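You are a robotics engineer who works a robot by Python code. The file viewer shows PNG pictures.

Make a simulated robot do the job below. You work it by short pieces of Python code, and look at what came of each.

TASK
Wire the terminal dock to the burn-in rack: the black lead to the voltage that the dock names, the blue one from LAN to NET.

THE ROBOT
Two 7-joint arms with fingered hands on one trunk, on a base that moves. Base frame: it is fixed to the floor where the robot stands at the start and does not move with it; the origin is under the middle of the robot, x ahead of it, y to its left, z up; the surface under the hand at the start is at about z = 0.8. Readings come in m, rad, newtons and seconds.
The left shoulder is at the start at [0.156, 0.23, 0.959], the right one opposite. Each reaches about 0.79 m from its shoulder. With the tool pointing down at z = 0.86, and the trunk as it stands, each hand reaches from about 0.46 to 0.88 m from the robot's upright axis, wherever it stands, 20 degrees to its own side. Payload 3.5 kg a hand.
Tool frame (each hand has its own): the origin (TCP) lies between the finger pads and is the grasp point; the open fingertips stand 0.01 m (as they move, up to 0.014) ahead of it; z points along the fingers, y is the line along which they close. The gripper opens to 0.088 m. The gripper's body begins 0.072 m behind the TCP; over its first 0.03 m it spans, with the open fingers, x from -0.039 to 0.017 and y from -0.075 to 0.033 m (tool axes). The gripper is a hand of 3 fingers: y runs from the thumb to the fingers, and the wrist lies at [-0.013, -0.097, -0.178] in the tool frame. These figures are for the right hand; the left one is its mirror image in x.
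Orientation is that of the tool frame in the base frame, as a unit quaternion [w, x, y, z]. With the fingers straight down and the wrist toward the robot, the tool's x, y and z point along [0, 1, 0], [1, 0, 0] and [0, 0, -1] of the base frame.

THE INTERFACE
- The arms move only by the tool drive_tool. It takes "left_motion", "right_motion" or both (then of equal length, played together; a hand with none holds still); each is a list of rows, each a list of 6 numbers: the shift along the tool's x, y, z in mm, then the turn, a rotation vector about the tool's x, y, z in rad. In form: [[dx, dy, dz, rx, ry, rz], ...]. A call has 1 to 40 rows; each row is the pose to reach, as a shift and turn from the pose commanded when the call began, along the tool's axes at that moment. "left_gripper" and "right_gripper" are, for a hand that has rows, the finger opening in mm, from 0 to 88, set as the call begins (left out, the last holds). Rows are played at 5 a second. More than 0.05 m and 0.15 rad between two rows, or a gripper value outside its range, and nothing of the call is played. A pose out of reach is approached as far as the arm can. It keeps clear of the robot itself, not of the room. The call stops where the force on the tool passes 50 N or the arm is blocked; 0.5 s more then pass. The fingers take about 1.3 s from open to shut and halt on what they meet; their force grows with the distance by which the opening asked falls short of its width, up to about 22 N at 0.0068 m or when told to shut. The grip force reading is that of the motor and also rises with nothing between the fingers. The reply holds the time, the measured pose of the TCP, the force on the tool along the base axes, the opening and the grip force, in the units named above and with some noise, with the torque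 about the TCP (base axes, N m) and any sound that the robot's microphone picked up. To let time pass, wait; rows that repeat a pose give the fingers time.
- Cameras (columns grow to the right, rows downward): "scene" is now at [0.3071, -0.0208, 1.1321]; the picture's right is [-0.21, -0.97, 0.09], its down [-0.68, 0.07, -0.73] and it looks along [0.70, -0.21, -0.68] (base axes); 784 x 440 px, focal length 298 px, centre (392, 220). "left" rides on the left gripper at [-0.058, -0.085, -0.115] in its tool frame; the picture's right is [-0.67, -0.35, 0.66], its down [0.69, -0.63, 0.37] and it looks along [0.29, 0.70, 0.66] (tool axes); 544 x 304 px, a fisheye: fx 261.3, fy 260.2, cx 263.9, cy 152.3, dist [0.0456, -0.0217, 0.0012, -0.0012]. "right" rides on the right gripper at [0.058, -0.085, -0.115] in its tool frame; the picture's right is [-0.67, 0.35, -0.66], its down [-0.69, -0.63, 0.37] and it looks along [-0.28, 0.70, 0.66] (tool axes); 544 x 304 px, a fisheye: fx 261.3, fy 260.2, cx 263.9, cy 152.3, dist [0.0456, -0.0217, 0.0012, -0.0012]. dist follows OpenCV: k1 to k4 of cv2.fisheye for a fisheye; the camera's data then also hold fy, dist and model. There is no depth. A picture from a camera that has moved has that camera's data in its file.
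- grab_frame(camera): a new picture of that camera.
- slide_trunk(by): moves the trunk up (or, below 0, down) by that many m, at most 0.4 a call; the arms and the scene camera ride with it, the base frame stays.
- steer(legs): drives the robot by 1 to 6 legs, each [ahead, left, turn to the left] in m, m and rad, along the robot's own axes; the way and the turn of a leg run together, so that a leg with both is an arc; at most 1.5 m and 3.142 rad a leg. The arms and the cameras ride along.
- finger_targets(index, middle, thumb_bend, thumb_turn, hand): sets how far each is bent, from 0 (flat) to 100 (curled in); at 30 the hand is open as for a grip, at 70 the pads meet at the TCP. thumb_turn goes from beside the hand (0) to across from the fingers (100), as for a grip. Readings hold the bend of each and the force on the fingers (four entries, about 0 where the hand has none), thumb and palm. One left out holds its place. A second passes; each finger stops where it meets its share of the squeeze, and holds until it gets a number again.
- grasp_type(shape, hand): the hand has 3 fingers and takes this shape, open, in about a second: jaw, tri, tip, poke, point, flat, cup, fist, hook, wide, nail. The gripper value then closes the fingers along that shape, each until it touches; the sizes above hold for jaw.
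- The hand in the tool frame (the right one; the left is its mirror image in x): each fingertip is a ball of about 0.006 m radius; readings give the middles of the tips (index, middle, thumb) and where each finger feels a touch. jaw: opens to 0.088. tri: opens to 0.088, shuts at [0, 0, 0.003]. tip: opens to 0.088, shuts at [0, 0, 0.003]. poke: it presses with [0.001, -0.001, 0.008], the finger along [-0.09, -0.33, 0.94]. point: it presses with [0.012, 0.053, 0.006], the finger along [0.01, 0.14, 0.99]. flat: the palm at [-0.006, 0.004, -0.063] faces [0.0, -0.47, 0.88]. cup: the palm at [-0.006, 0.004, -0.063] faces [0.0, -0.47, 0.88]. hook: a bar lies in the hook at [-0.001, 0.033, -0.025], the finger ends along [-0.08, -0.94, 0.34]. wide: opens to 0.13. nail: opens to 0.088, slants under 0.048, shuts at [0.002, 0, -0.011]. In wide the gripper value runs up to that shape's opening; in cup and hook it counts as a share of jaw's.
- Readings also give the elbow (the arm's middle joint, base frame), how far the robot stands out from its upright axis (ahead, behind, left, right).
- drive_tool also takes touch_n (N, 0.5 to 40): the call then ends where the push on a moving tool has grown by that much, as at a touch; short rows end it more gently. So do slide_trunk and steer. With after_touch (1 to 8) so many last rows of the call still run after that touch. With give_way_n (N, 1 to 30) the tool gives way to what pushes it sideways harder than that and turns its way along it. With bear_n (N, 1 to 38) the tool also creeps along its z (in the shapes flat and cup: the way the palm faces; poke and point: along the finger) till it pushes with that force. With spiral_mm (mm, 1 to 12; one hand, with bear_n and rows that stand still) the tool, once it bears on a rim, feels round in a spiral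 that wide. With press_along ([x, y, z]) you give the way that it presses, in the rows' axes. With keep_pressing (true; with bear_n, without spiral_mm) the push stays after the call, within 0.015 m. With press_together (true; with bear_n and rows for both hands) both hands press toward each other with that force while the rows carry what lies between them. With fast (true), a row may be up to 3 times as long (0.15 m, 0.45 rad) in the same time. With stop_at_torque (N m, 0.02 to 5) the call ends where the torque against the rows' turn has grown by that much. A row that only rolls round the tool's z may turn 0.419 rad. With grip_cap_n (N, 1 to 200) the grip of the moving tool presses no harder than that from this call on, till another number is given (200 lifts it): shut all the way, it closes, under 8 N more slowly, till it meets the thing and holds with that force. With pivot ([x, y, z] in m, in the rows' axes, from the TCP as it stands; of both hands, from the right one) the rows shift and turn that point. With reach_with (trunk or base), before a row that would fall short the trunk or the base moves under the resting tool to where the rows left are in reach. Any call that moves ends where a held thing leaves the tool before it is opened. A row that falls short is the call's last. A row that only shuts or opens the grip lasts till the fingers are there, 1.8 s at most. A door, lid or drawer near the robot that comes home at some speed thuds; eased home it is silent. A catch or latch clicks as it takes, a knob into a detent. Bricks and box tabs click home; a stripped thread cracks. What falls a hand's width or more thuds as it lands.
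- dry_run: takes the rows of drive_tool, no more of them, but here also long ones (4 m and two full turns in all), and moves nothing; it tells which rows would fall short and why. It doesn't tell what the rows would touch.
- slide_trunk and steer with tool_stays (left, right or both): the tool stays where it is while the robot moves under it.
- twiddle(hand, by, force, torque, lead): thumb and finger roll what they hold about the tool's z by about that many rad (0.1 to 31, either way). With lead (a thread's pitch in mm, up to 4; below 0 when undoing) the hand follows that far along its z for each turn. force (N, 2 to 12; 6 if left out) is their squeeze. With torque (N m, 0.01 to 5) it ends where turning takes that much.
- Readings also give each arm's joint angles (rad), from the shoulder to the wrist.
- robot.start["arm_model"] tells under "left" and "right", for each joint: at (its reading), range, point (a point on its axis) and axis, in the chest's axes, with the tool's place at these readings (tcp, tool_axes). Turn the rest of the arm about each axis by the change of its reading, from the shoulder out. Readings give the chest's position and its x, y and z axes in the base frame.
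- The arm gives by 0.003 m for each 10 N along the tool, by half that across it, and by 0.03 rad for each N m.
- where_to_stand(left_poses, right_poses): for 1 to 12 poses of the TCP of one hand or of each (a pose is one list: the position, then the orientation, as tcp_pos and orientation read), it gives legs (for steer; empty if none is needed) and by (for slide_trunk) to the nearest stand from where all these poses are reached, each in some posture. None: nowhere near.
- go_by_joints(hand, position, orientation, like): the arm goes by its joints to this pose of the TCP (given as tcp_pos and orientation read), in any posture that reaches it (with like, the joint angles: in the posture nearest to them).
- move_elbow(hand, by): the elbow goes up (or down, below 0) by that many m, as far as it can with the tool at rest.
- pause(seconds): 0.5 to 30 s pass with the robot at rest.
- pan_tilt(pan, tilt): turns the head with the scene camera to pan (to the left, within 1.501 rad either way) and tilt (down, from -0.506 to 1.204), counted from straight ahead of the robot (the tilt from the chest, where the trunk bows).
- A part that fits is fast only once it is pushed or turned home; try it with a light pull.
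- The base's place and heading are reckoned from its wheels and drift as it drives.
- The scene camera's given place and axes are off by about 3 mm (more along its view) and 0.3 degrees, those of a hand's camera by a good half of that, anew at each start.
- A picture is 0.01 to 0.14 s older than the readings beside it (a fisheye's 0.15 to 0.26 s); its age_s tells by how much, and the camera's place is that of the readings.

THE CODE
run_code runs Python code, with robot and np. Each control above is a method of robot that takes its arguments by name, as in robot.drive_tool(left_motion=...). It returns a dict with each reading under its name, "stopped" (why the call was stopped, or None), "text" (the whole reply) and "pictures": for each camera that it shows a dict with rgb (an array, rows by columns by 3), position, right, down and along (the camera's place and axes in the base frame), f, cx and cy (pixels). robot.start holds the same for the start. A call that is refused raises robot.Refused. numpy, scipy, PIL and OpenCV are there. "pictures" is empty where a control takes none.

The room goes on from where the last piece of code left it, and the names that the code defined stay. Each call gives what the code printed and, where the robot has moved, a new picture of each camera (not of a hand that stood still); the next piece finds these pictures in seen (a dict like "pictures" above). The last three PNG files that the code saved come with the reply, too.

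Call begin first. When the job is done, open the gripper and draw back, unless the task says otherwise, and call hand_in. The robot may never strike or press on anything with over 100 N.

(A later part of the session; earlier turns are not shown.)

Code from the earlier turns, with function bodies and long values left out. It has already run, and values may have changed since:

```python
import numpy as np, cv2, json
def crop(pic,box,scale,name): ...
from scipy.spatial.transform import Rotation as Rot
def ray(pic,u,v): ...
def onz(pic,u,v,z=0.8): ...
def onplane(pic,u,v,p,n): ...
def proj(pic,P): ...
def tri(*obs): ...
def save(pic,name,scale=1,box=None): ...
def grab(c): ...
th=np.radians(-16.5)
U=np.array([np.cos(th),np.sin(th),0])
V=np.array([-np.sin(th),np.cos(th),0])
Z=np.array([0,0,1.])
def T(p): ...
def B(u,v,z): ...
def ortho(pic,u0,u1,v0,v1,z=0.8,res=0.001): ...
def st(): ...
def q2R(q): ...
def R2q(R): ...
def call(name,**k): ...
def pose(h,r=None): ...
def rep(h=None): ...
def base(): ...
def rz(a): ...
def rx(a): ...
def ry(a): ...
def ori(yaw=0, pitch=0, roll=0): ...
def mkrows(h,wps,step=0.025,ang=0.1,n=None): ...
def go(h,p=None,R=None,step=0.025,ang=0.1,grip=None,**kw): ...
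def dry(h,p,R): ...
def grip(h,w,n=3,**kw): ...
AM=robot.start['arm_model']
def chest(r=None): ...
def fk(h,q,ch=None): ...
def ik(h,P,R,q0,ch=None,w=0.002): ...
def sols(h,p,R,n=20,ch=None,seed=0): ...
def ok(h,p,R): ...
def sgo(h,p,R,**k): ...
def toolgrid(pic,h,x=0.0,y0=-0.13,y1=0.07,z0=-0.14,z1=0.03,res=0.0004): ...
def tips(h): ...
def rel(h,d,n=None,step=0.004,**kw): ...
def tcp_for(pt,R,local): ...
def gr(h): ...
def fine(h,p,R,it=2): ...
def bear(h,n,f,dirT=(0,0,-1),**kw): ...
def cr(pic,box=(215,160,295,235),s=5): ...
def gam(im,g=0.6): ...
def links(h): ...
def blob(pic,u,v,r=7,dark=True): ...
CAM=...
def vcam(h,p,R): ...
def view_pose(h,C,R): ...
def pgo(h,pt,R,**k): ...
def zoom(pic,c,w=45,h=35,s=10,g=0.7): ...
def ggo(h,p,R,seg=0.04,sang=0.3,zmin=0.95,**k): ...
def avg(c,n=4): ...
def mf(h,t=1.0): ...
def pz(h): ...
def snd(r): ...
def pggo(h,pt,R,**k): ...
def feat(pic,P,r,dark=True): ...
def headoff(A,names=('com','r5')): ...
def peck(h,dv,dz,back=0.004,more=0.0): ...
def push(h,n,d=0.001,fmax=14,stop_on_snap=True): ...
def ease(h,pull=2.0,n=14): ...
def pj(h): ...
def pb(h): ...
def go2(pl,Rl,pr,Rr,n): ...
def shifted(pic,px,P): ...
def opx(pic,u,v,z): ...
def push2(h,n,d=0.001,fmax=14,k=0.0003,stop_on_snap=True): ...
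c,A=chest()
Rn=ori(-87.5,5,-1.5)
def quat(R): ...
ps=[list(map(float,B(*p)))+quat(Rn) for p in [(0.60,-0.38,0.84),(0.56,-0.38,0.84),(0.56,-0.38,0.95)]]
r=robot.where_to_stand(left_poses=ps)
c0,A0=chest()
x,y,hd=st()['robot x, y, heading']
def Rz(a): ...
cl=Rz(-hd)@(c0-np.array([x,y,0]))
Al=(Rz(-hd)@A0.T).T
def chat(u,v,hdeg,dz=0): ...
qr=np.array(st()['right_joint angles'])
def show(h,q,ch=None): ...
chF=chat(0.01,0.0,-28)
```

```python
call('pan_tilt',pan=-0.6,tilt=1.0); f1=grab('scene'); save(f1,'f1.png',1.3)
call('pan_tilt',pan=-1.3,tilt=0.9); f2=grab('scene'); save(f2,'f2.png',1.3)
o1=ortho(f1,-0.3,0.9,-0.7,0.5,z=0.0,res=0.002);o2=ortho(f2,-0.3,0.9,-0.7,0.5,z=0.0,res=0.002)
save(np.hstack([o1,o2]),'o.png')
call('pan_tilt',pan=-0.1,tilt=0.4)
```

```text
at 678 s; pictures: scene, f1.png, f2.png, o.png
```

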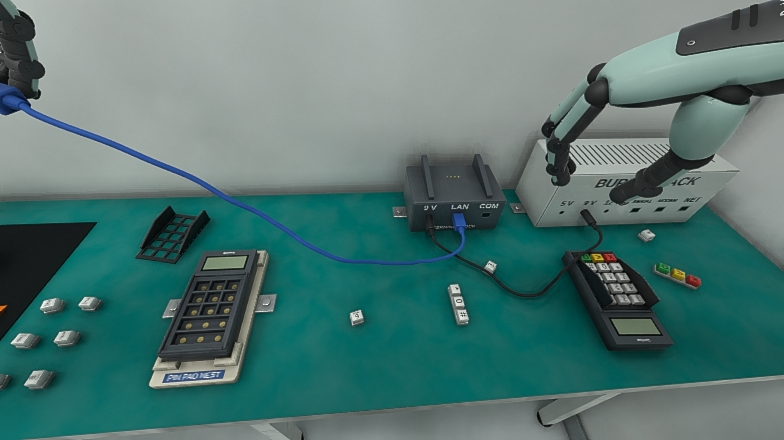

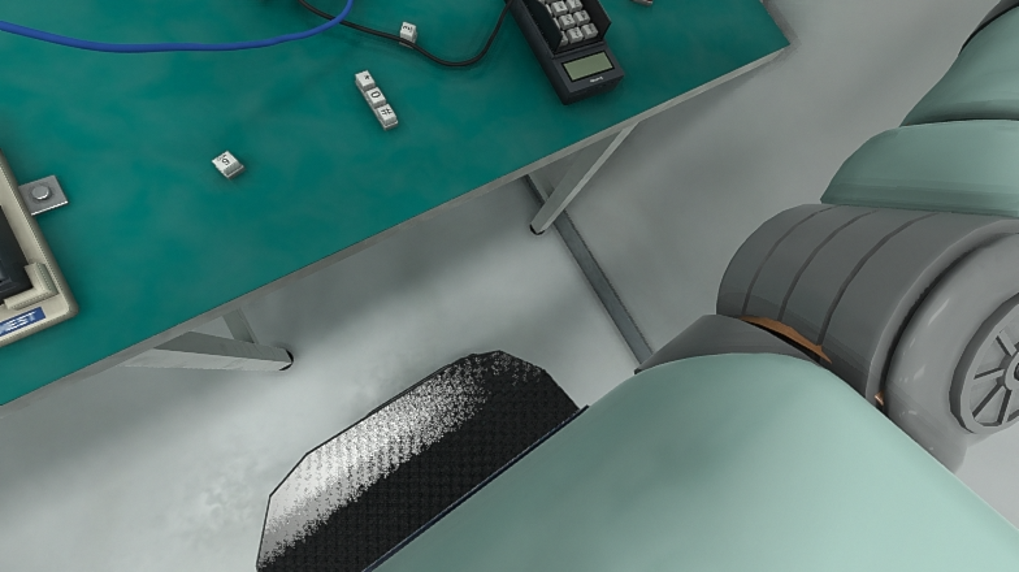

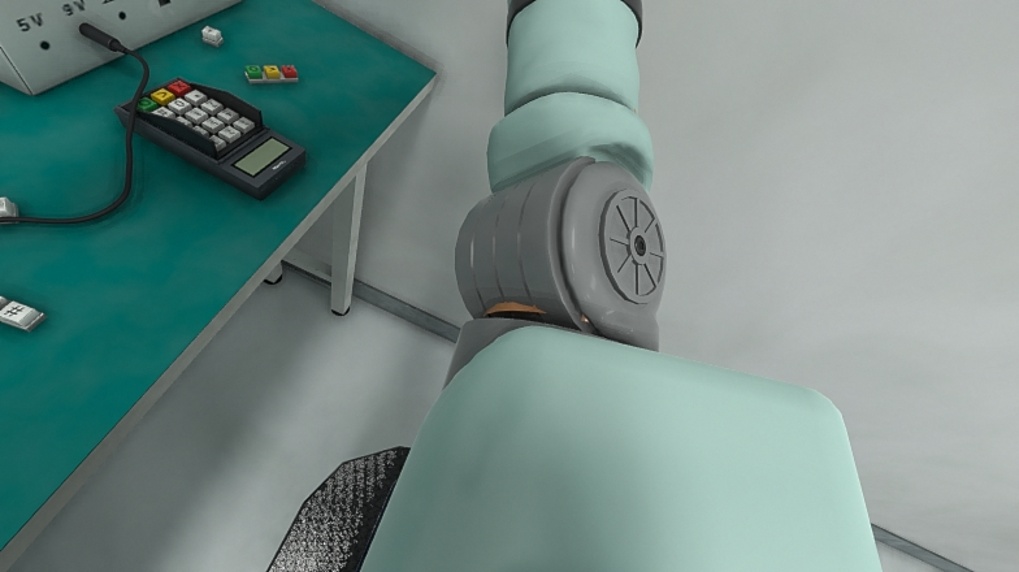

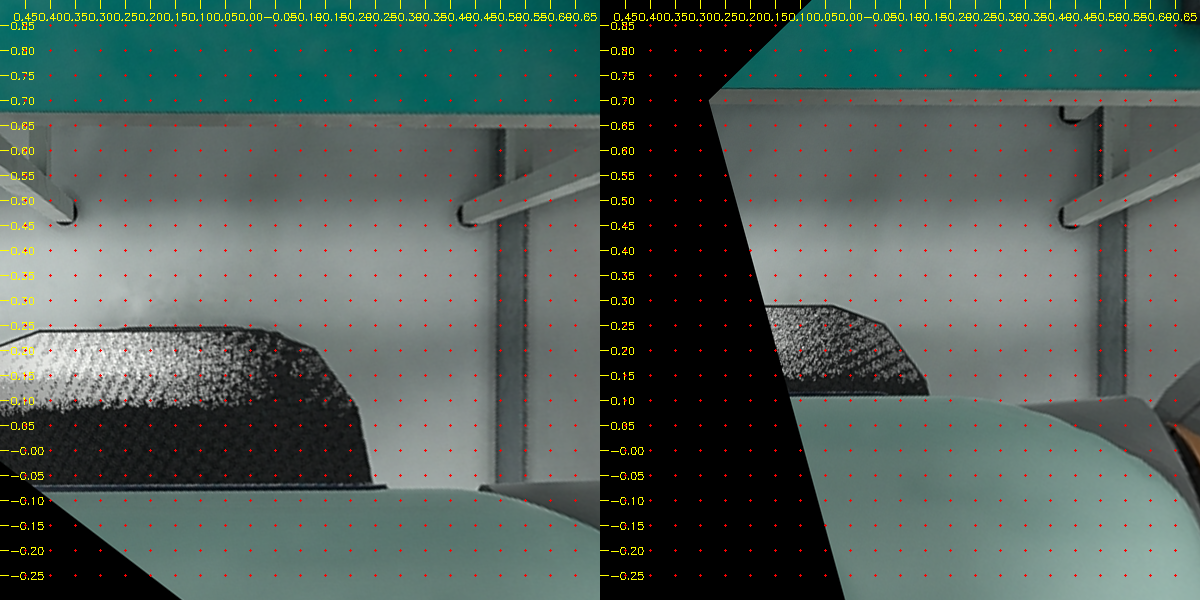

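```python
ggo('left',(0.51,0.29,1.11),ori(-40,5,-2)); rep('left')
ggo('left',(0.53,0.21,1.15),ori(-55,5,-2)); rep('left'); print(st()['left_finger forces'],st()['left_touch'])
call('pan_tilt',pan=0.0,tilt=0.1); save(grab('scene'),'f1.png')
```

```text
left tcp [0.51  0.289 1.11 ] x [0.63 0.77 0.09] z [ 0.08  0.04 -1.  ] F [ 0.2 -0.6 -0.1] gap 0.0123 gf 10.0 elb [0.309 0.577 1.141] q [2.618, 1.417, -1.307, 1.827, 2.496, -1.724, 0.927]
left tcp [0.531 0.21  1.15 ] x [0.82 0.57 0.09] z [ 0.09  0.02 -1.  ] F [ 0.9 -0.3 -0.2] gap 0.011 gf 9.8 elb [0.353 0.505 1.166] q [2.604, 1.129, -1.229, 1.515, 2.573, -1.74, 0.696]
[5.4, 3.4, 0.1, 0.0, 8.8, 0.0] [[-0.0047, 0.008, 0.003], [0.0111, 0.0073, 0.0036], [0.0001, -0.0075, 0.0033]]
at 684 s; pictures: scene, left, f1.png
```

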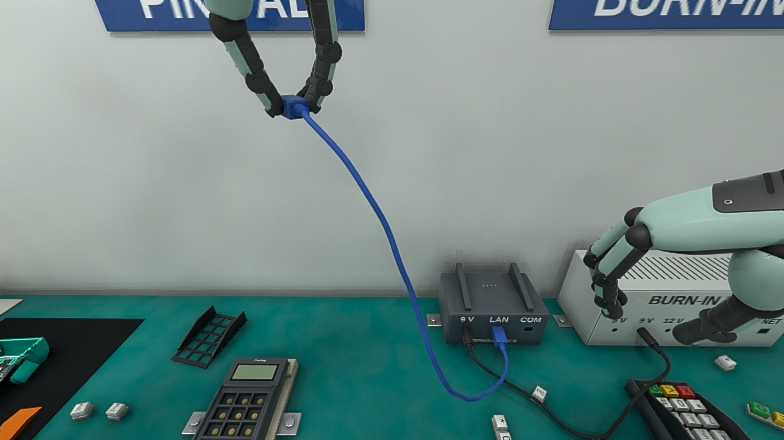

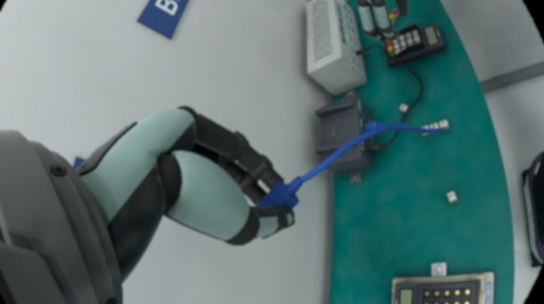

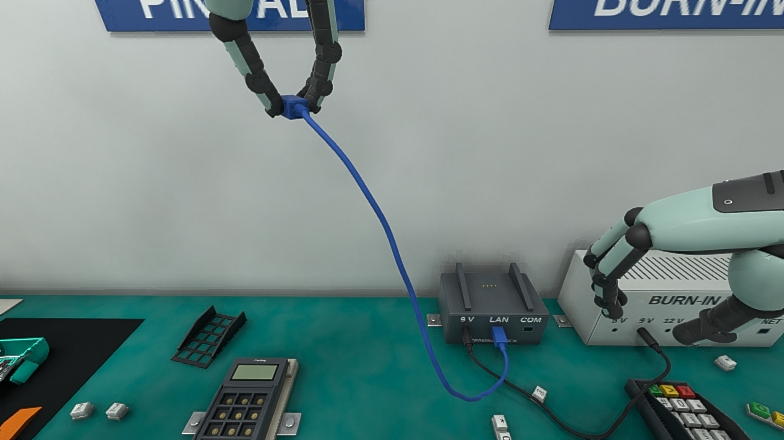

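```python
L0=avg('left',3)
r=call('steer',legs=[[0,0.06,0]],tool_stays='left'); snd(r); base(); rep('left')
r=call('steer',legs=[[0,0,-0.26]],tool_stays='left'); snd(r); base(); rep('left'); rep('right')
r=call('steer',legs=[[0,0,-0.26]],tool_stays='left'); snd(r); base(); rep('left'); rep('right')
```

```text
base [0.011 0.198] 0.1 out [0.553, 0.261, 0.389, 0.546] trunk [-0.063, 0.391]
left tcp [0.53  0.209 1.15 ] x [0.82 0.57 0.09] z [ 0.09  0.02 -1.  ] F [ 0.6 -0.1 -0.6] gap 0.0119 gf 10.6 elb [0.371 0.521 1.179] q [2.634, 0.97, -1.241, 1.44, 2.512, -1.7, 0.756]
base [0.019 0.195] -14.8 out [0.538, 0.253, 0.482, 0.545] trunk [-0.063, 0.391]
left tcp [0.529 0.208 1.149] x [0.82 0.57 0.09] z [ 0.09  0.02 -1.  ] F [ 0.2  0.4 -1.4] gap 0.0118 gf 10.2 elb [0.415 0.517 1.162] q [2.676, 1.333, -1.285, 1.674, 2.574, -1.845, 0.939]
right tcp [ 0.4   -0.082  1.021] x [-0.57  0.81 -0.17] z [ 0.1  -0.14 -0.98] F [-0.3 -0.1 -0.1] gap 0.0262 gf 0.1 elb [ 0.145 -0.337  1.1  ] q [2.409, 1.648, -1.178, 2.229, 2.421, -1.557, 0.777]
base [0.016 0.198] -29.7 out [0.487, 0.259, 0.546, 0.544] trunk [-0.063, 0.391]
left tcp [0.53  0.209 1.15 ] x [0.82 0.57 0.09] z [ 0.09  0.02 -1.  ] F [-0.2 -0.3  0.4] gap 0.0118 gf 10.2 elb [0.454 0.5   1.132] q [2.796, 1.663, -1.323, 1.824, 2.714, -2.126, 1.157]
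right tcp [ 0.316 -0.171  1.021] x [-0.34  0.92 -0.17] z [ 0.06 -0.16 -0.98] F [-0.8 -0.   0.3] gap 0.0262 gf 0.1 elb [ 0.001 -0.347  1.098] q [2.409, 1.648, -1.178, 2.229, 2.421, -1.555, 0.777]
at 692 s; pictures: scene, right
```

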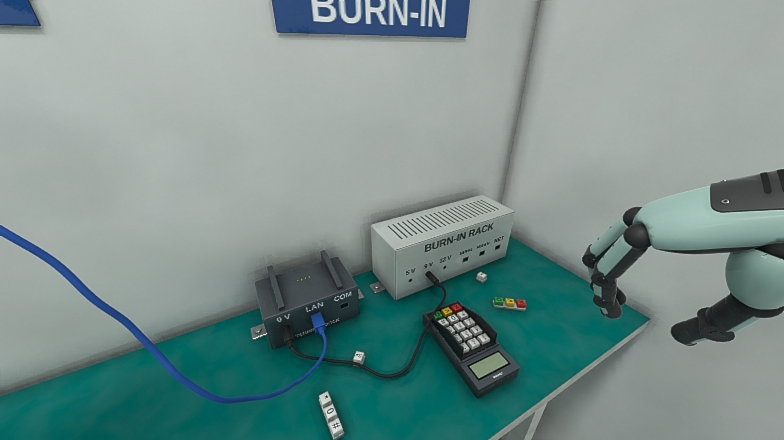

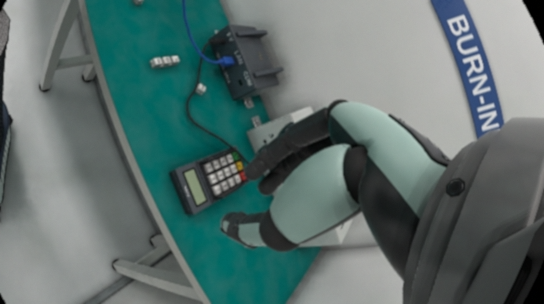

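```python
qr=np.array(st()['right_joint angles']); chF=chat(0.016,0.02,-30)
for qt in [[0.45,0.35,-0.2,2.2,2.4,-0.6,0.5],[0.3,0.35,-0.2,2.2,2.4,-0.6,0.5],[0.3,0.35,-0.3,2.0,2.4,-0.8,0.5],[0.2,0.35,-0.1,2.0,2.4,-0.8,0.5]]:
    qt=np.array(qt); show('right',qt); show('right',qt,chF); print()
qt=np.array([0.3,0.35,-0.2,2.2,2.4,-0.6,0.5])
for s in np.linspace(0,1,9): show('right',qr+(qt-qr)*s)
```

```text
[ 0.45  0.35 -0.2   2.2   2.4  -0.6   0.5 ] elb [ 0.01 -0.18  0.66] w [ 0.27 -0.18  0.79] tcp [ 0.37 -0.07  0.92] z [0.09 0.79 0.6 ] y [ 0.96 -0.24  0.17]
[ 0.45  0.35 -0.2   2.2   2.4  -0.6   0.5 ] elb [ 0.01 -0.35  0.66] w [ 0.27 -0.36  0.79] tcp [ 0.38 -0.25  0.92] z [0.1  0.79 0.6 ] y [ 0.95 -0.24  0.17]

[ 0.3   0.35 -0.2   2.2   2.4  -0.6   0.5 ] elb [-0.03 -0.16  0.66] w [ 0.24 -0.18  0.75] tcp [ 0.37 -0.08  0.88] z [0.21 0.75 0.62] y [ 0.96 -0.28  0.03]
[ 0.3   0.35 -0.2   2.2   2.4  -0.6   0.5 ] elb [-0.03 -0.34  0.66] w [ 0.24 -0.36  0.75] tcp [ 0.37 -0.26  0.88] z [0.21 0.75 0.62] y [ 0.96 -0.29  0.03]

[ 0.3   0.35 -0.3   2.    2.4  -0.8   0.5 ] elb [-0.03 -0.15  0.66] w [ 0.25 -0.17  0.69] tcp [ 0.38 -0.04  0.79] z [0.16 0.84 0.52] y [ 0.99 -0.14 -0.08]
[ 0.3   0.35 -0.3   2.    2.4  -0.8   0.5 ] elb [-0.03 -0.33  0.66] w [ 0.26 -0.35  0.69] tcp [ 0.38 -0.22  0.79] z [0.17 0.84 0.52] y [ 0.99 -0.15 -0.08]

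[ 0.2   0.35 -0.1   2.    2.4  -0.8   0.5 ] elb [-0.06 -0.15  0.66] w [ 0.22 -0.22  0.68] tcp [ 0.37 -0.12  0.77] z [0.36 0.79 0.5 ] y [ 0.93 -0.35 -0.12]
[ 0.2   0.35 -0.1   2.    2.4  -0.8   0.5 ] elb [-0.06 -0.33  0.66] w [ 0.22 -0.4   0.68] tcp [ 0.37 -0.3   0.77] z [0.36 0.79 0.5 ] y [ 0.93 -0.35 -0.12]

[ 2.41  1.65 -1.18  2.23  2.42 -1.56  0.78] elb [ 0.   -0.35  1.1 ] w [ 0.21 -0.19  1.2 ] tcp [ 0.31 -0.17  1.02] z [ 0.07 -0.16 -0.98] y [0.94 0.35 0.  ]
[ 2.15  1.49 -1.06  2.23  2.42 -1.44  0.74] elb [ 0.06 -0.36  1.08] w [ 0.26 -0.18  1.15] tcp [ 0.33 -0.12  0.97] z [-0.06 -0.01 -1.  ] y [ 0.87  0.48 -0.05]
[ 1.88  1.32 -0.93  2.22  2.42 -1.32  0.71] elb [ 0.1  -0.37  1.03] w [ 0.3  -0.17  1.1 ] tcp [ 0.34 -0.07  0.93] z [-0.19  0.2  -0.96] y [ 0.81  0.59 -0.04]
[ 1.62  1.16 -0.81  2.22  2.41 -1.2   0.67] elb [ 0.13 -0.36  0.96] w [ 0.32 -0.16  1.04] tcp [ 0.33 -0.01  0.9 ] z [-0.32  0.43 -0.84] y [0.76 0.65 0.04]
[ 1.35  1.   -0.69  2.21  2.41 -1.08  0.64] elb [ 0.14 -0.35  0.88] w [ 0.33 -0.16  0.98] tcp [0.33 0.02 0.89] z [-0.41  0.67 -0.62] y [0.77 0.62 0.16]
[ 1.09  0.84 -0.57  2.21  2.41 -0.96  0.6 ] elb [ 0.12 -0.33  0.8 ] w [ 0.33 -0.16  0.92] tcp [0.33 0.04 0.9 ] z [-0.41  0.85 -0.32] y [0.82 0.5  0.27]
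[ 0.83  0.67 -0.44  2.21  2.41 -0.84  0.57] elb [ 0.08 -0.28  0.74] w [ 0.31 -0.17  0.87] tcp [0.34 0.03 0.91] z [-0.31  0.95  0.04] y [0.91 0.29 0.3 ]
[ 0.56  0.51 -0.32  2.2   2.4  -0.72  0.53] elb [ 0.03 -0.23  0.68] w [ 0.28 -0.17  0.81] tcp [ 0.36 -0.01  0.91] z [-0.09  0.92  0.38] y [0.97 0.01 0.22]
[ 0.3   0.35 -0.2   2.2   2.4  -0.6   0.5 ] elb [-0.03 -0.16  0.66] w [ 0.24 -0.18  0.75] tcp [ 0.37 -0.08  0.88] z [0.21 0.75 0.62] y [ 0.96 -0.28  0.03]
at 692 s; pictures: none, as the robot has not moved
```

```python
qt=np.array([0.4,0.35,-0.2,2.3,2.4,-0.9,0.5]); show('right',qt); show('right',qt,chF)
def jgo(h,q):
    P,R,_=fk(h,q)
    r=call('go_by_joints',hand=h,position=[float(x) for x in P],orientation=quat(R),like=[float(x) for x in q]); snd(r); rep(h); return r
for s in (0.25,0.5,0.75,1.0):
    q=qr+(qt-qr)*s
    try: r=jgo('right',q)
    except robot.Refused as e: print('refused',e); break
    if r.get('stopped') or np.abs(np.array(st()['right_joint angles'])-q).max()>0.4: print('dev'); break
base(); links('right')
```

```text
[ 0.4   0.35 -0.2   2.3   2.4  -0.9   0.5 ] elb [-0.   -0.17  0.66] w [ 0.25 -0.17  0.8 ] tcp [ 0.31 -0.02  0.92] z [-0.1   0.92  0.38] y [ 0.93 -0.05  0.37]
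[ 0.4   0.35 -0.2   2.3   2.4  -0.9   0.5 ] elb [-0.   -0.35  0.66] w [ 0.25 -0.35  0.8 ] tcp [ 0.32 -0.2   0.92] z [-0.1   0.92  0.38] y [ 0.93 -0.05  0.37]
right tcp [ 0.325 -0.069  0.922] x [-0.6   0.78  0.19] z [-0.19  0.1  -0.98] F [0.2 0.2 0.2] gap 0.0262 gf 0.0 elb [ 0.104 -0.366  1.035] q [1.901, 1.319, -0.911, 2.26, 2.417, -1.407, 0.735]
right tcp [0.299 0.023 0.884] x [-0.62  0.45  0.64] z [-0.42  0.5  -0.76] F [ 0.9 -0.6  0.2] gap 0.0262 gf 0.2 elb [ 0.142 -0.356  0.912] q [1.454, 1.049, -0.749, 2.293, 2.419, -1.147, 0.597]
right tcp [0.293 0.052 0.908] x [-0.46 -0.    0.89] z [-0.45  0.86 -0.23] F [-0.2  0.4  0.6] gap 0.0262 gf 0.0 elb [ 0.132 -0.363  0.991] q [1.813, 1.22, -1.578, 2.328, 0.323, 0.675, 1.801]
dev
base [0.016 0.198] -29.7 out [0.487, 0.259, 0.546, 0.501] trunk [-0.063, 0.391]
right links [[np.float64(0.13), np.float64(-0.36), np.float64(0.99)], [np.float64(0.2), np.float64(-0.31), np.float64(0.96)], [np.float64(0.3), np.float64(-0.15), np.float64(0.9)]] out [0.487, 0.259, 0.546, 0.501]
at 697 s; pictures: scene, right
```

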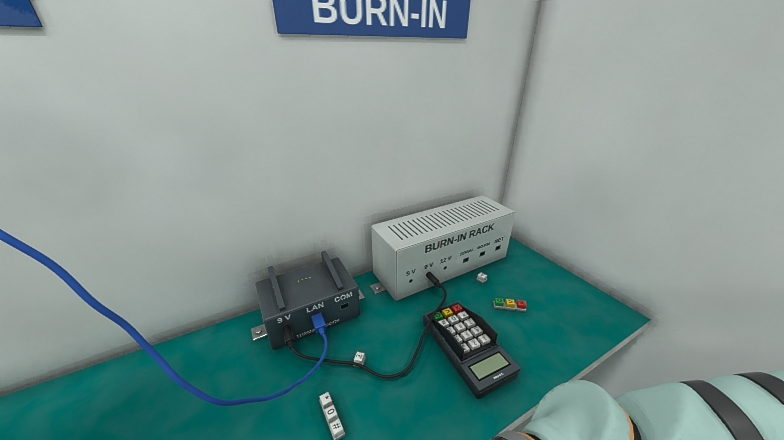

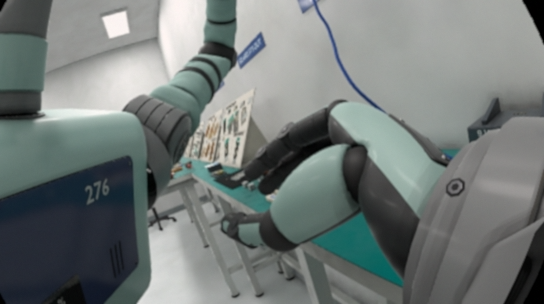

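```python
for i in range(3):
    r=call('move_elbow',hand='right',by=-0.1); snd(r); rep('right'); print(r['text'].split('\n')[0][:200])
base(); links('right')
```

```text
right tcp [0.294 0.051 0.909] x [-0.46 -0.    0.89] z [-0.45  0.86 -0.23] F [-0.1 -0.3 -0.1] gap 0.0262 gf 0.1 elb [ 0.107 -0.364  0.894] q [1.333, 1.115, -1.005, 2.316, -0.379, 0.611, 2.532]
time: 698.4
right tcp [0.294 0.051 0.909] x [-0.46  0.    0.89] z [-0.45  0.86 -0.23] F [-0.5 -0.5  0.5] gap 0.0262 gf 0.1 elb [ 0.104 -0.332  0.803] q [1.042, 0.887, -0.634, 2.304, -0.991, 0.812, 3.011]
time: 699.4
right tcp [0.294 0.051 0.909] x [-0.46 -0.    0.89] z [-0.45  0.86 -0.23] F [-0.9 -0.1 -0.1] gap 0.0262 gf 0.0 elb [ 0.103 -0.33   0.803] q [1.038, 0.888, -0.634, 2.304, -0.986, 0.813, 3.004]
time: 700.0
base [0.016 0.198] -29.7 out [0.488, 0.259, 0.546, 0.49] trunk [-0.063, 0.391]
right links [[np.float64(0.1), np.float64(-0.33), np.float64(0.8)], [np.float64(0.18), np.float64(-0.28), np.float64(0.83)], [np.float64(0.3), np.float64(-0.15), np.float64(0.9)]] out [0.488, 0.259, 0.546, 0.49]
at 700 s; pictures: scene
```

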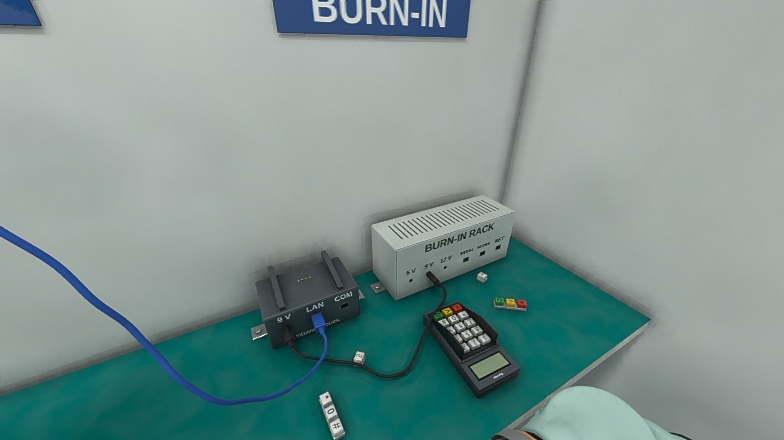

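```python
qr=np.array(st()['right_joint angles'])
def show2(h,q,ch=None):
    P,R,pts=fk(h,q,ch); print(np.round(q,2),'elb',T(pts[3]).round(2),'w',T(pts[5]).round(2),'tcp',T(P).round(2),'cam',T(P+R@CAM[h]['p']).round(2),'z',T(R[:,2]).round(2),'y',T(R[:,1]).round(2))
for qt in [[0.4,0.35,-0.2,2.25,-0.99,0.8,2.5],[0.4,0.35,-0.2,2.25,-0.99,0.8,2.0],[0.4,0.35,-0.2,2.25,-1.4,0.8,2.7],[0.45,0.35,-0.2,2.25,-0.6,0.6,2.2],[0.45,0.35,-0.3,2.25,-0.6,0.5,1.5],[0.45,0.35,-0.3,2.25,-1.0,0.5,2.0]]:
    show2('right',np.array(qt))
show2('right',qr)
```

```text
[ 0.4   0.35 -0.2   2.25 -0.99  0.8   2.5 ] elb [-0.   -0.17  0.66] w [ 0.25 -0.17  0.79] tcp [ 0.33 -0.03  0.91] cam [ 0.22 -0.12  0.87] z [0.13 0.96 0.26] y [ 0.66 -0.28  0.69]
[ 0.4   0.35 -0.2   2.25 -0.99  0.8   2.  ] elb [-0.   -0.17  0.66] w [ 0.25 -0.17  0.79] tcp [ 0.34 -0.03  0.9 ] cam [ 0.22 -0.1   0.84] z [0.38 0.92 0.1 ] y [ 0.34 -0.24  0.91]
[ 0.4   0.35 -0.2   2.25 -1.4   0.8   2.7 ] elb [-0.   -0.17  0.66] w [ 0.25 -0.17  0.79] tcp [ 0.36 -0.02  0.87] cam [ 0.23 -0.11  0.85] z [0.26 0.97 0.02] y [ 0.72 -0.2   0.67]
[ 0.45  0.35 -0.2   2.25 -0.6   0.6   2.2 ] elb [ 0.01 -0.18  0.66] w [ 0.26 -0.17  0.8 ] tcp [ 0.35 -0.07  0.96] cam [ 0.23 -0.13  0.88] z [0.25 0.87 0.43] y [ 0.51 -0.49  0.7 ]
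[ 0.45  0.35 -0.3   2.25 -0.6   0.5   1.5 ] elb [ 0.01 -0.17  0.66] w [ 0.27 -0.15  0.8 ] tcp [ 0.38 -0.04  0.93] cam [ 0.25 -0.07  0.84] z [0.62 0.76 0.21] y [ 0.12 -0.35  0.93]
[ 0.45  0.35 -0.3   2.25 -1.    0.5   2.  ] elb [ 0.01 -0.17  0.66] w [ 0.27 -0.15  0.8 ] tcp [ 0.39 -0.02  0.9 ] cam [ 0.25 -0.07  0.84] z [0.55 0.83 0.08] y [ 0.32 -0.29  0.9 ]
[ 1.04  0.89 -0.63  2.3  -0.99  0.81  3.  ] elb [ 0.1  -0.33  0.8 ] w [ 0.3  -0.15  0.9 ] tcp [0.29 0.05 0.91] cam [ 0.25 -0.09  0.96] z [-0.45  0.86 -0.23] y [0.76 0.51 0.4 ]
at 700 s; pictures: none, as the robot has not moved
```

```python
qt=np.array([0.45,0.35,-0.2,2.25,-0.6,0.6,2.3])
for s in (0.5,1.0):
    q=qr+(qt-qr)*s; show2('right',q)
    try: r=jgo('right',q)
    except robot.Refused as e: print('refused',e); break
    if r.get('stopped') or np.abs(np.array(st()['right_joint angles'])-q).max()>0.4: print('dev'); break
base(); links('right')
```

```text
[ 0.74  0.62 -0.42  2.28 -0.79  0.71  2.65] elb [ 0.07 -0.27  0.72] w [ 0.29 -0.16  0.86] tcp [0.31 0.02 0.96] cam [ 0.24 -0.11  0.93] z [-0.22  0.97  0.12] y [0.72 0.08 0.69]
right tcp [0.315 0.02  0.955] x [-0.65 -0.23  0.72] z [-0.22  0.97  0.12] F [ 0.2 -0.  -0.6] gap 0.0262 gf 0.2 elb [ 0.067 -0.295  0.743] q [0.806, 0.745, -0.503, 2.297, -0.534, 0.616, 2.47]
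[ 0.45  0.35 -0.2   2.25 -0.6   0.6   2.3 ] elb [ 0.01 -0.18  0.66] w [ 0.26 -0.17  0.8 ] tcp [ 0.34 -0.07  0.96] cam [ 0.23 -0.14  0.88] z [0.2  0.86 0.46] y [ 0.58 -0.49  0.65]
right tcp [ 0.345 -0.072  0.958] x [-0.79 -0.14  0.6 ] z [0.2  0.86 0.47] F [-0.3 -0.8  0.8] gap 0.0262 gf 0.0 elb [ 0.1   -0.373  0.935] q [1.539, 1.243, -1.667, 2.299, 0.859, 1.593, 0.394]
dev
base [0.016 0.198] -29.7 out [0.488, 0.259, 0.546, 0.526] trunk [-0.063, 0.391]
right links [[np.float64(0.1), np.float64(-0.37), np.float64(0.94)], [np.float64(0.16), np.float64(-0.32), np.float64(0.89)], [np.float64(0.26), np.float64(-0.17), np.float64(0.81)]] out [0.488, 0.259, 0.546, 0.526]
at 703 s; pictures: scene, right
```

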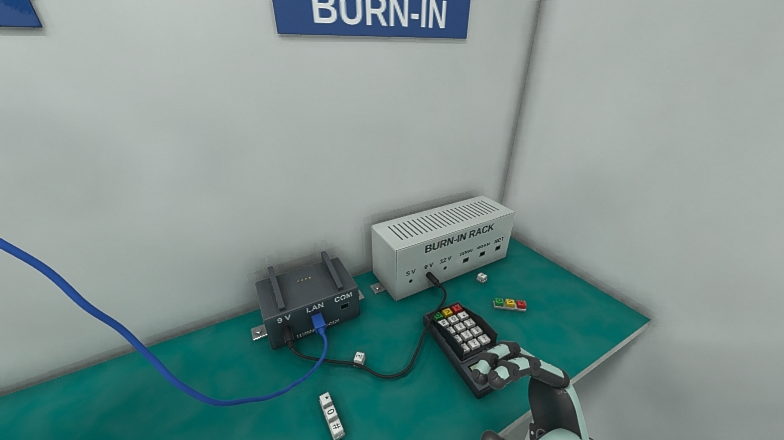

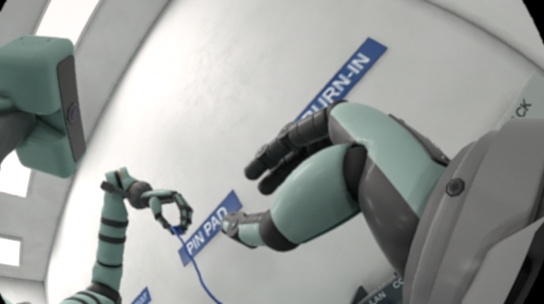

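```python
for i in range(3):
    r=call('move_elbow',hand='right',by=-0.1); snd(r); rep('right')
print([l for l in r['text'].split('\n') if not l.startswith(('left_','right_'))])
base(); links('right')
```

```text
right tcp [ 0.345 -0.072  0.958] x [-0.79 -0.14  0.6 ] z [0.2  0.86 0.47] F [-1.2 -0.9 -0.8] gap 0.0262 gf 0.1 elb [ 0.045 -0.364  0.84 ] q [0.977, 1.145, -0.995, 2.29, 0.843, 1.11, 0.716]
right tcp [ 0.345 -0.071  0.958] x [-0.79 -0.14  0.6 ] z [0.2  0.86 0.46] F [-0.7 -0.6 -0.1] gap 0.0262 gf 0.0 elb [ 0.014 -0.301  0.743] q [0.632, 0.843, -0.538, 2.274, 0.536, 0.688, 1.21]
right tcp [ 0.345 -0.071  0.958] x [-0.79 -0.14  0.6 ] z [0.2  0.86 0.47] F [-0.1 -0.8  0.5] gap 0.0262 gf 0.1 elb [ 0.038 -0.088  0.646] q [0.414, 0.038, -0.035, 2.26, -1.166, 0.845, 2.672]
['time: 707.7', 'trunk travel left (down, up): [-0.063, 0.391]', 'robot x, y, heading: [0.0719, 0.1857, -0.807]', 'stands out: [0.487, 0.259, 0.546, 0.3]', 'chest position: [0.1343, 0.1209, 0.9634]', 'chest axes: [[0.6366, -0.6637, -0.3928], [0.7214, 0.6925, -0.0008], [0.2725, -0.2829, 0.9196]]', 'head pan, tilt: [0.002, 0.101]', 'stops so far: 2']
base [0.016 0.198] -29.7 out [0.487, 0.259, 0.546, 0.3] trunk [-0.063, 0.391]
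right links [[np.float64(0.04), np.float64(-0.09), np.float64(0.65)], [np.float64(0.12), np.float64(-0.12), np.float64(0.68)], [np.float64(0.26), np.float64(-0.17), np.float64(0.81)]] out [0.487, 0.259, 0.546, 0.3]
at 708 s; pictures: scene
```

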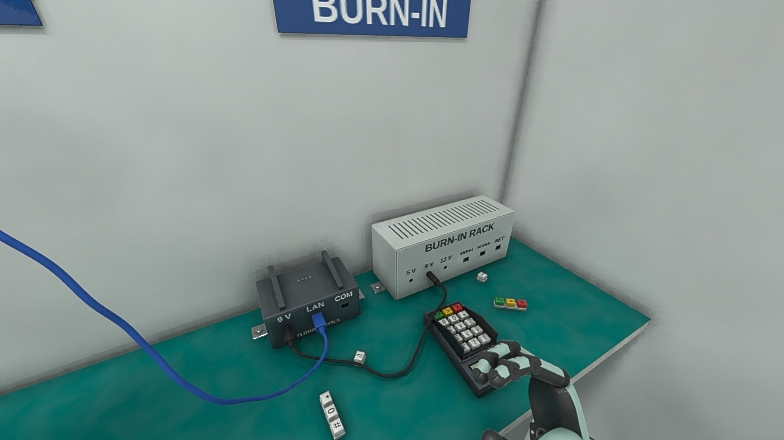

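```python
def slide(du,dv,**k):
    x,y,hd=st()['robot x, y, heading']; d=Rz(-hd)@B(du,dv,0)
    r=call('steer',legs=[[float(d[0]),float(d[1]),0]],**k); snd(r); base(); return r
r=slide(0,-0.08); rep('left'); rep('right')
ggo('left',(0.54,0.07,1.185),ori(-72,5,-2)); rep('left'); rep('right'); print(st()['left_finger forces'],st()['left_touch'])
call('pan_tilt',pan=0.35,tilt=0.05)
```

```text
base [0.015 0.119] -29.8 out [0.486, 0.261, 0.547, 0.3] trunk [-0.063, 0.391]
left tcp [0.529 0.129 1.151] x [0.82 0.57 0.09] z [ 0.09  0.02 -1.  ] F [0.  0.2 0.2] gap 0.0093 gf 10.2 elb [0.454 0.418 1.127] q [2.796, 1.662, -1.325, 1.822, 2.714, -2.126, 1.157]
right tcp [ 0.343 -0.152  0.958] x [-0.79 -0.14  0.6 ] z [0.2  0.86 0.46] F [ 0.  -0.4 -0.2] gap 0.0262 gf 0.0 elb [ 0.035 -0.168  0.647] q [0.414, 0.04, -0.037, 2.26, -1.164, 0.843, 2.67]
left tcp [0.54  0.068 1.184] x [0.95 0.31 0.08] z [ 0.09 -0.01 -1.  ] F [ 1.1 -0.1 -0.6] gap 0.0112 gf 9.6 elb [0.484 0.357 1.145] q [2.621, 1.438, -1.126, 1.552, 2.754, -2.122, 0.906]
right tcp [ 0.345 -0.151  0.958] x [-0.79 -0.14  0.6 ] z [0.2  0.86 0.47] F [0.5 1.  0.6] gap 0.0262 gf 0.0 elb [ 0.035 -0.168  0.647] q [0.412, 0.04, -0.037, 2.26, -1.162, 0.845, 2.67]
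[5.2, 3.1, 0.0, 0.0, 8.4, 0.1] [[-0.0047, 0.008, 0.0028], [0.0089, 0.0071, 0.0034], [0.0001, -0.0085, 0.0034]]
at 713 s; pictures: scene, right, left
```

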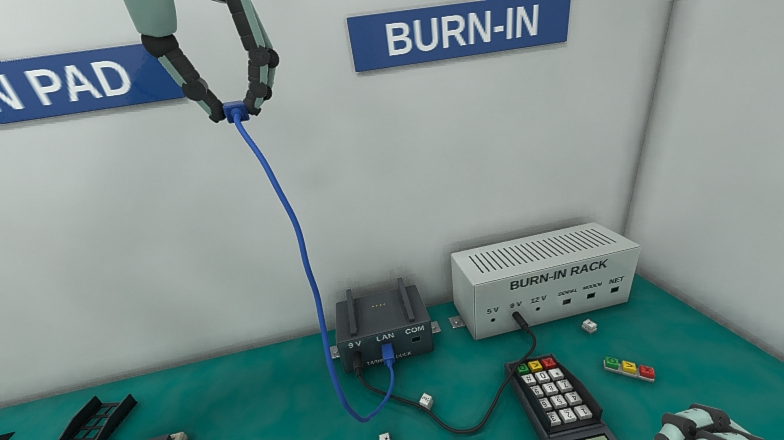

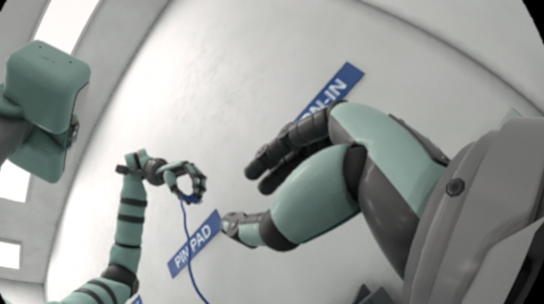

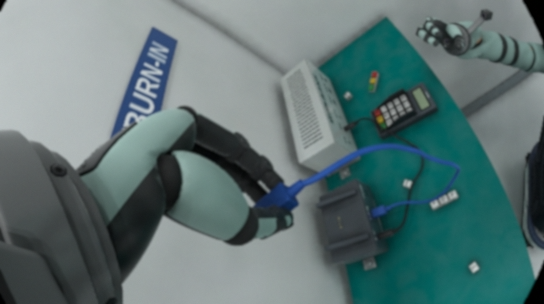

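```python
r=slide(0,-0.09); rep('left'); rep('right')
ggo('left',(0.54,-0.11,1.17),ori(-85,5,-2)); rep('left'); rep('right'); print(st()['left_finger forces'],st()['left_touch'])
call('pan_tilt',pan=0.25,tilt=0.1)
```

```text
base [0.012 0.024] -29.9 out [0.522, 0.252, 0.512, 0.3] trunk [-0.064, 0.391]
left tcp [ 0.539 -0.021  1.184] x [0.95 0.31 0.08] z [ 0.09 -0.01 -1.  ] F [ 0.4 -0.6 -0.5] gap 0.011 gf 10.0 elb [0.483 0.268 1.148] q [2.621, 1.44, -1.124, 1.553, 2.752, -2.121, 0.906]
right tcp [ 0.343 -0.242  0.957] x [-0.79 -0.14  0.6 ] z [0.2  0.86 0.46] F [0.3 0.4 0.2] gap 0.0262 gf 0.2 elb [ 0.037 -0.263  0.647] q [0.412, 0.04, -0.037, 2.26, -1.162, 0.845, 2.67]
left tcp [ 0.542 -0.11   1.171] x [0.99 0.09 0.09] z [ 0.09 -0.03 -1.  ] F [ 0.2  0.6 -1.5] gap 0.0108 gf 10.2 elb [0.505 0.2   1.147] q [2.503, 1.213, -1.052, 1.412, 2.665, -1.988, 0.675]
right tcp [ 0.343 -0.242  0.957] x [-0.79 -0.14  0.6 ] z [0.2  0.86 0.47] F [-0.7 -0.1 -0.1] gap 0.0262 gf 0.1 elb [ 0.037 -0.263  0.647] q [0.412, 0.04, -0.037, 2.262, -1.164, 0.845, 2.67]
[5.5, 3.0, 0.0, 0.0, 8.6, 0.1] [[-0.0047, 0.0077, 0.0033], [0.0094, 0.007, 0.0031], [0.0002, -0.0067, 0.0032]]
at 719 s; pictures: scene, right, left
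```

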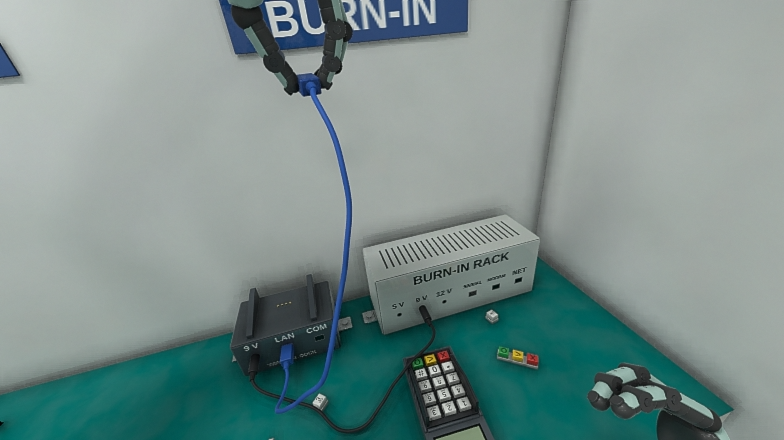

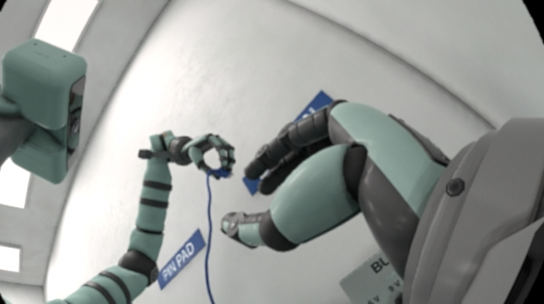

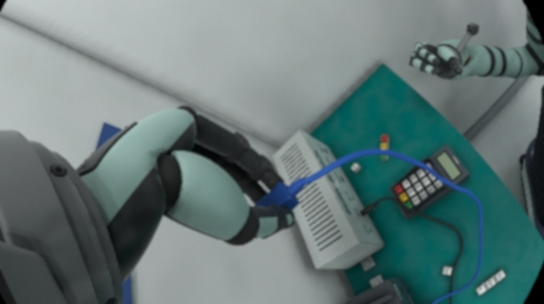

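```python
ggo('left',(0.545,-0.21,1.12),Rn); rep('left')
ggo('left',(0.55,-0.30,1.04),Rn); rep('left'); rep('right'); print(st()['left_finger forces'],st()['left_touch']); links('left')
call('pan_tilt',pan=0.1,tilt=0.25)
```

```text
left tcp [ 0.545 -0.21   1.118] x [1.   0.04 0.09] z [ 0.09 -0.02 -1.  ] F [-0.1  0.8 -0.7] gap 0.0107 gf 9.7 elb [0.516 0.126 1.132] q [2.393, 0.979, -1.049, 1.333, 2.442, -1.815, 0.592]
left tcp [ 0.55  -0.299  1.039] x [1.   0.04 0.09] z [ 0.09 -0.02 -1.  ] F [ 0.3 -0.2  0.1] gap 0.0107 gf 10.2 elb [0.521 0.061 1.089] q [2.262, 0.77, -1.073, 1.264, 2.18, -1.604, 0.529]
right tcp [ 0.343 -0.243  0.958] x [-0.79 -0.14  0.59] z [0.2  0.86 0.47] F [ 0.2 -0.7 -0.2] gap 0.0262 gf 0.1 elb [ 0.034 -0.263  0.648] q [0.412, 0.04, -0.037, 2.264, -1.164, 0.843, 2.67]
[4.9, 3.7, 0.0, 0.1, 8.8, 0.1] [[-0.0048, 0.0084, 0.0028], [0.0089, 0.0076, 0.0033], [0.0004, -0.0065, 0.0027]]
left links [[np.float64(0.52), np.float64(0.06), np.float64(1.09)], [np.float64(0.55), np.float64(-0.02), np.float64(1.14)], [np.float64(0.54), np.float64(-0.2), np.float64(1.22)]] out [0.663, 0.252, 0.356, 0.301]
at 727 s; pictures: scene, left
```

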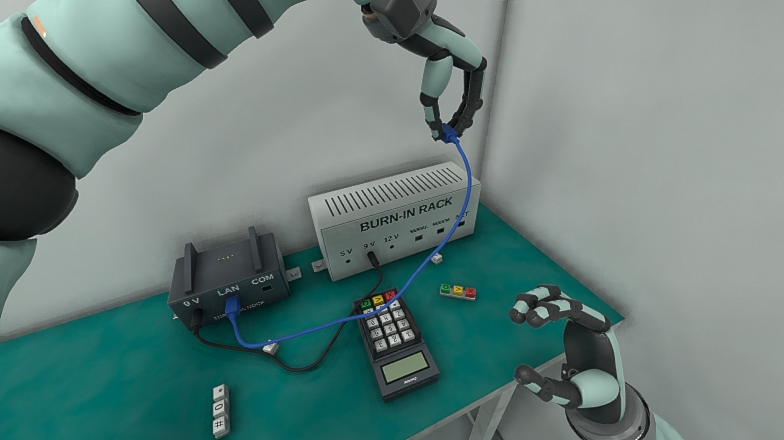

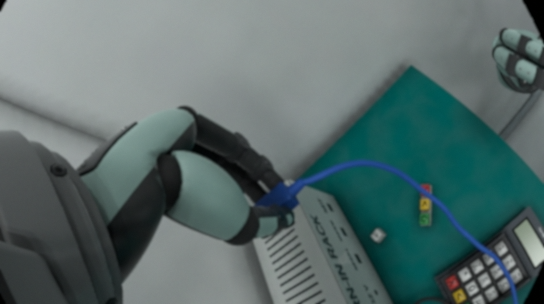

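```python
call('pan_tilt',pan=-0.05,tilt=0.25); H0=avg('scene',6); L1=avg('left',4)
def panel(pic,u,v0,v1,z0,z1,res=0.0002):
    vs=np.arange(v1,v0,-res); zs=np.arange(z1,z0,-res); zz,vv=np.meshgrid(zs,vs,indexing='ij')
    P=u*U+vv.reshape(-1,1)*V+zz.reshape(-1,1)*Z; q=proj(pic,P).astype(np.float32)
    im=np.ascontiguousarray(cv2.remap(pic['rgb'],q[:,0].reshape(zz.shape),q[:,1].reshape(zz.shape),cv2.INTER_CUBIC))
    for v in np.arange(np.ceil(v0/0.01)*0.01,v1,0.01):
        x=int(round((v1-v)/res)); cv2.line(im,(x,0),(x,8),(255,255,0),1); cv2.putText(im,'%.2f'%v,(x-16,20),0,0.35,(255,255,0),1)
        for z in np.arange(np.ceil(z0/0.01)*0.01,z1,0.01): cv2.circle(im,(x,int(round((z1-z)/res))),1,(255,0,0),-1)
    for z in np.arange(np.ceil(z0/0.01)*0.01,z1,0.01): cv2.putText(im,'%.2f'%z,(2,int(round((z1-z)/res))+4),0,0.35,(255,255,0),1)
    return im
save(panel(H0,0.613,-0.43,-0.13,0.78,0.92,0.00025),'p.png')
save(ortho(H0,0.40,0.66,-0.5,0.1,z=0.8,res=0.0005),'o.png')
save(zoom(H0,opx(H0,0.613,-0.34,0.835),60,40,8,1.0),'z.png')
```

```text
zoom origin 326 188 s 8
at 728 s; pictures: scene, p.png, o.png, z.png
```

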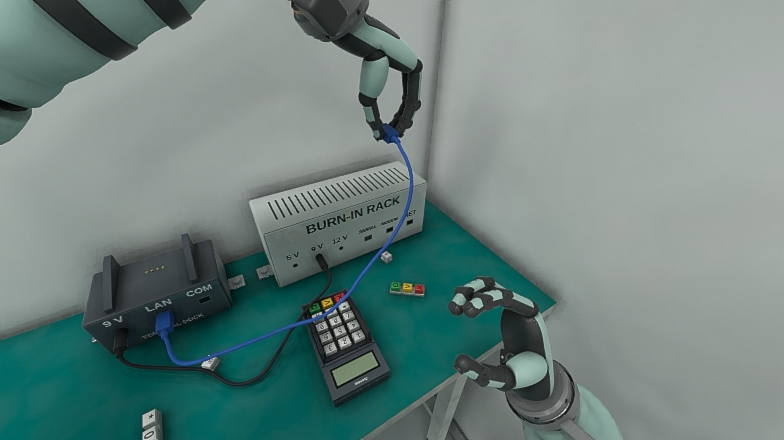

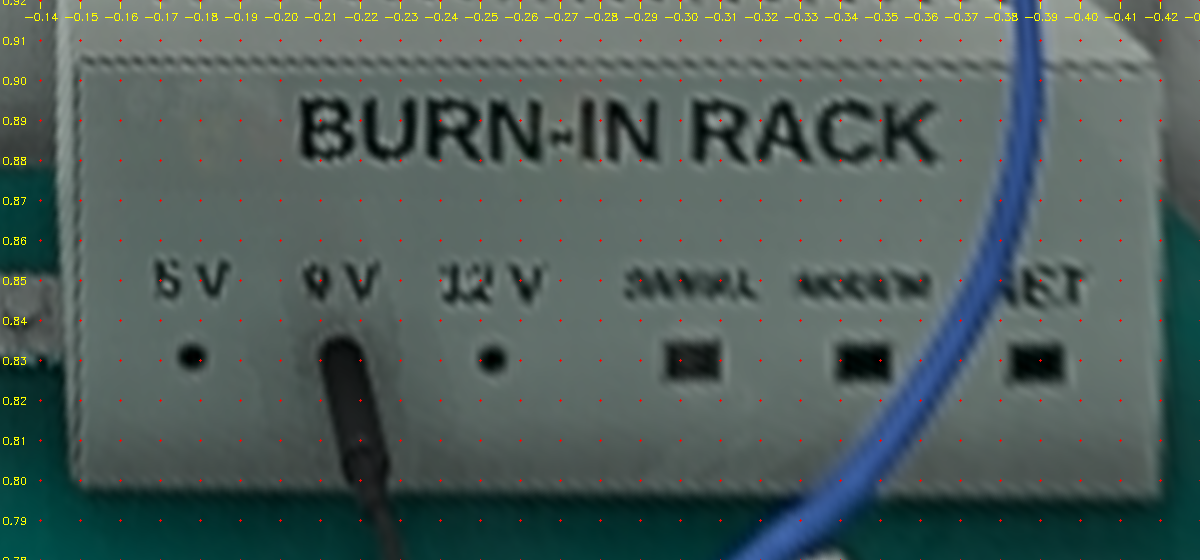

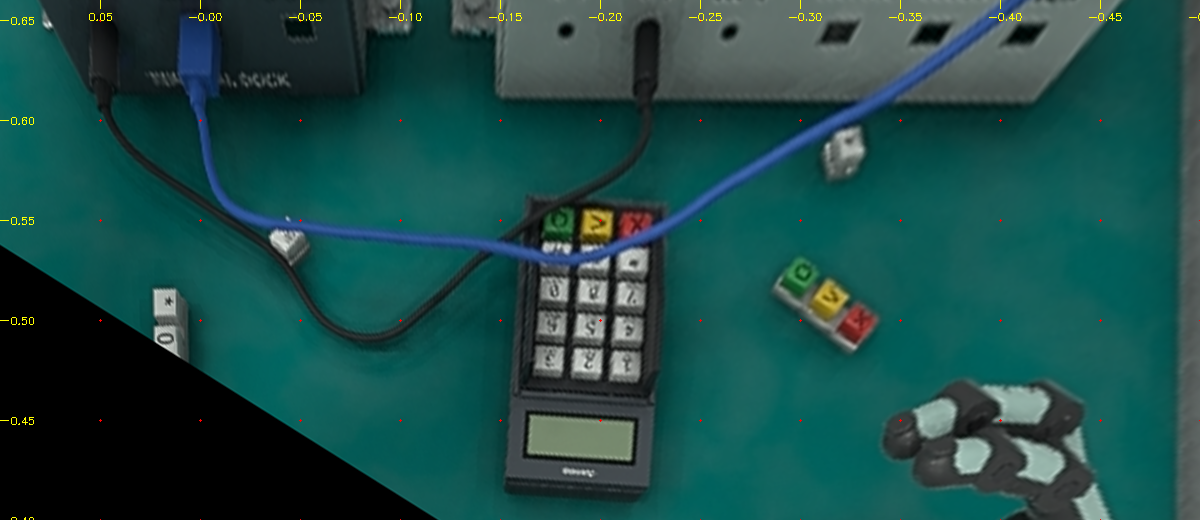

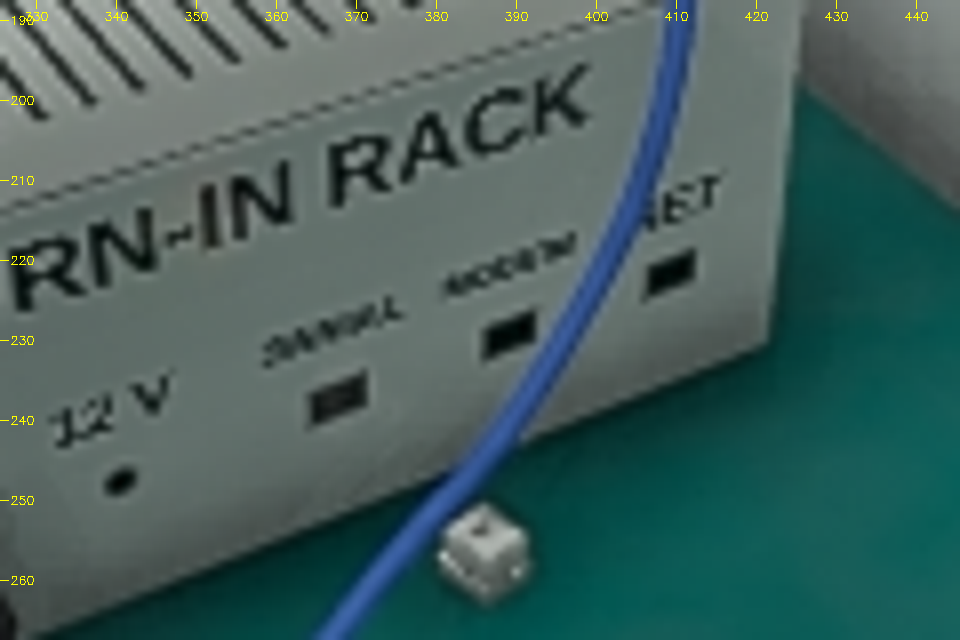

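```python
ggo('left',(0.555,-0.355,0.95),Rn); rep('left')
ggo('left',(0.558,-0.382,0.88),Rn,seg=0.02); rep('left'); rep('right'); print(st()['left_finger forces'],st()['left_touch']); links('left')
H1=avg('scene',4); L2=avg('left',4); save(L2,'l.png',2); save(ortho(H1,0.40,0.66,-0.5,0.1,z=0.8,res=0.0005),'o.png')
```

```text
left tcp [ 0.555 -0.355  0.949] x [0.99 0.04 0.09] z [ 0.09 -0.03 -1.  ] F [-0.7  0.1 -0.5] gap 0.0099 gf 10.0 elb [0.525 0.029 1.047] q [2.145, 0.637, -1.145, 1.215, 1.981, -1.393, 0.456]
left tcp [ 0.56  -0.383  0.88 ] x [1.   0.04 0.09] z [ 0.09 -0.02 -1.  ] F [-0.3  0.2  0.7] gap 0.0102 gf 9.9 elb [0.522 0.003 1.008] q [2.04, 0.536, -1.164, 1.141, 1.85, -1.271, 0.389]
right tcp [ 0.343 -0.244  0.957] x [-0.79 -0.14  0.59] z [0.2  0.86 0.47] F [-0.9 -0.4 -0.8] gap 0.0262 gf 0.1 elb [ 0.035 -0.266  0.647] q [0.412, 0.042, -0.037, 2.264, -1.162, 0.841, 2.672]
[5.1, 3.3, 0.0, 0.1, 8.4, 0.0] [[-0.005, 0.0064, 0.003], [0.0099, 0.0079, 0.0029], [0.0011, -0.0077, 0.0028]]
left links [[np.float64(0.52), np.float64(0.0), np.float64(1.01)], [np.float64(0.55), np.float64(-0.09), np.float64(1.02)], [np.float64(0.55), np.float64(-0.28), np.float64(1.06)]] out [0.713, 0.252, 0.308, 0.301]
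at 734 s; pictures: scene, left, l.png, o.png
```

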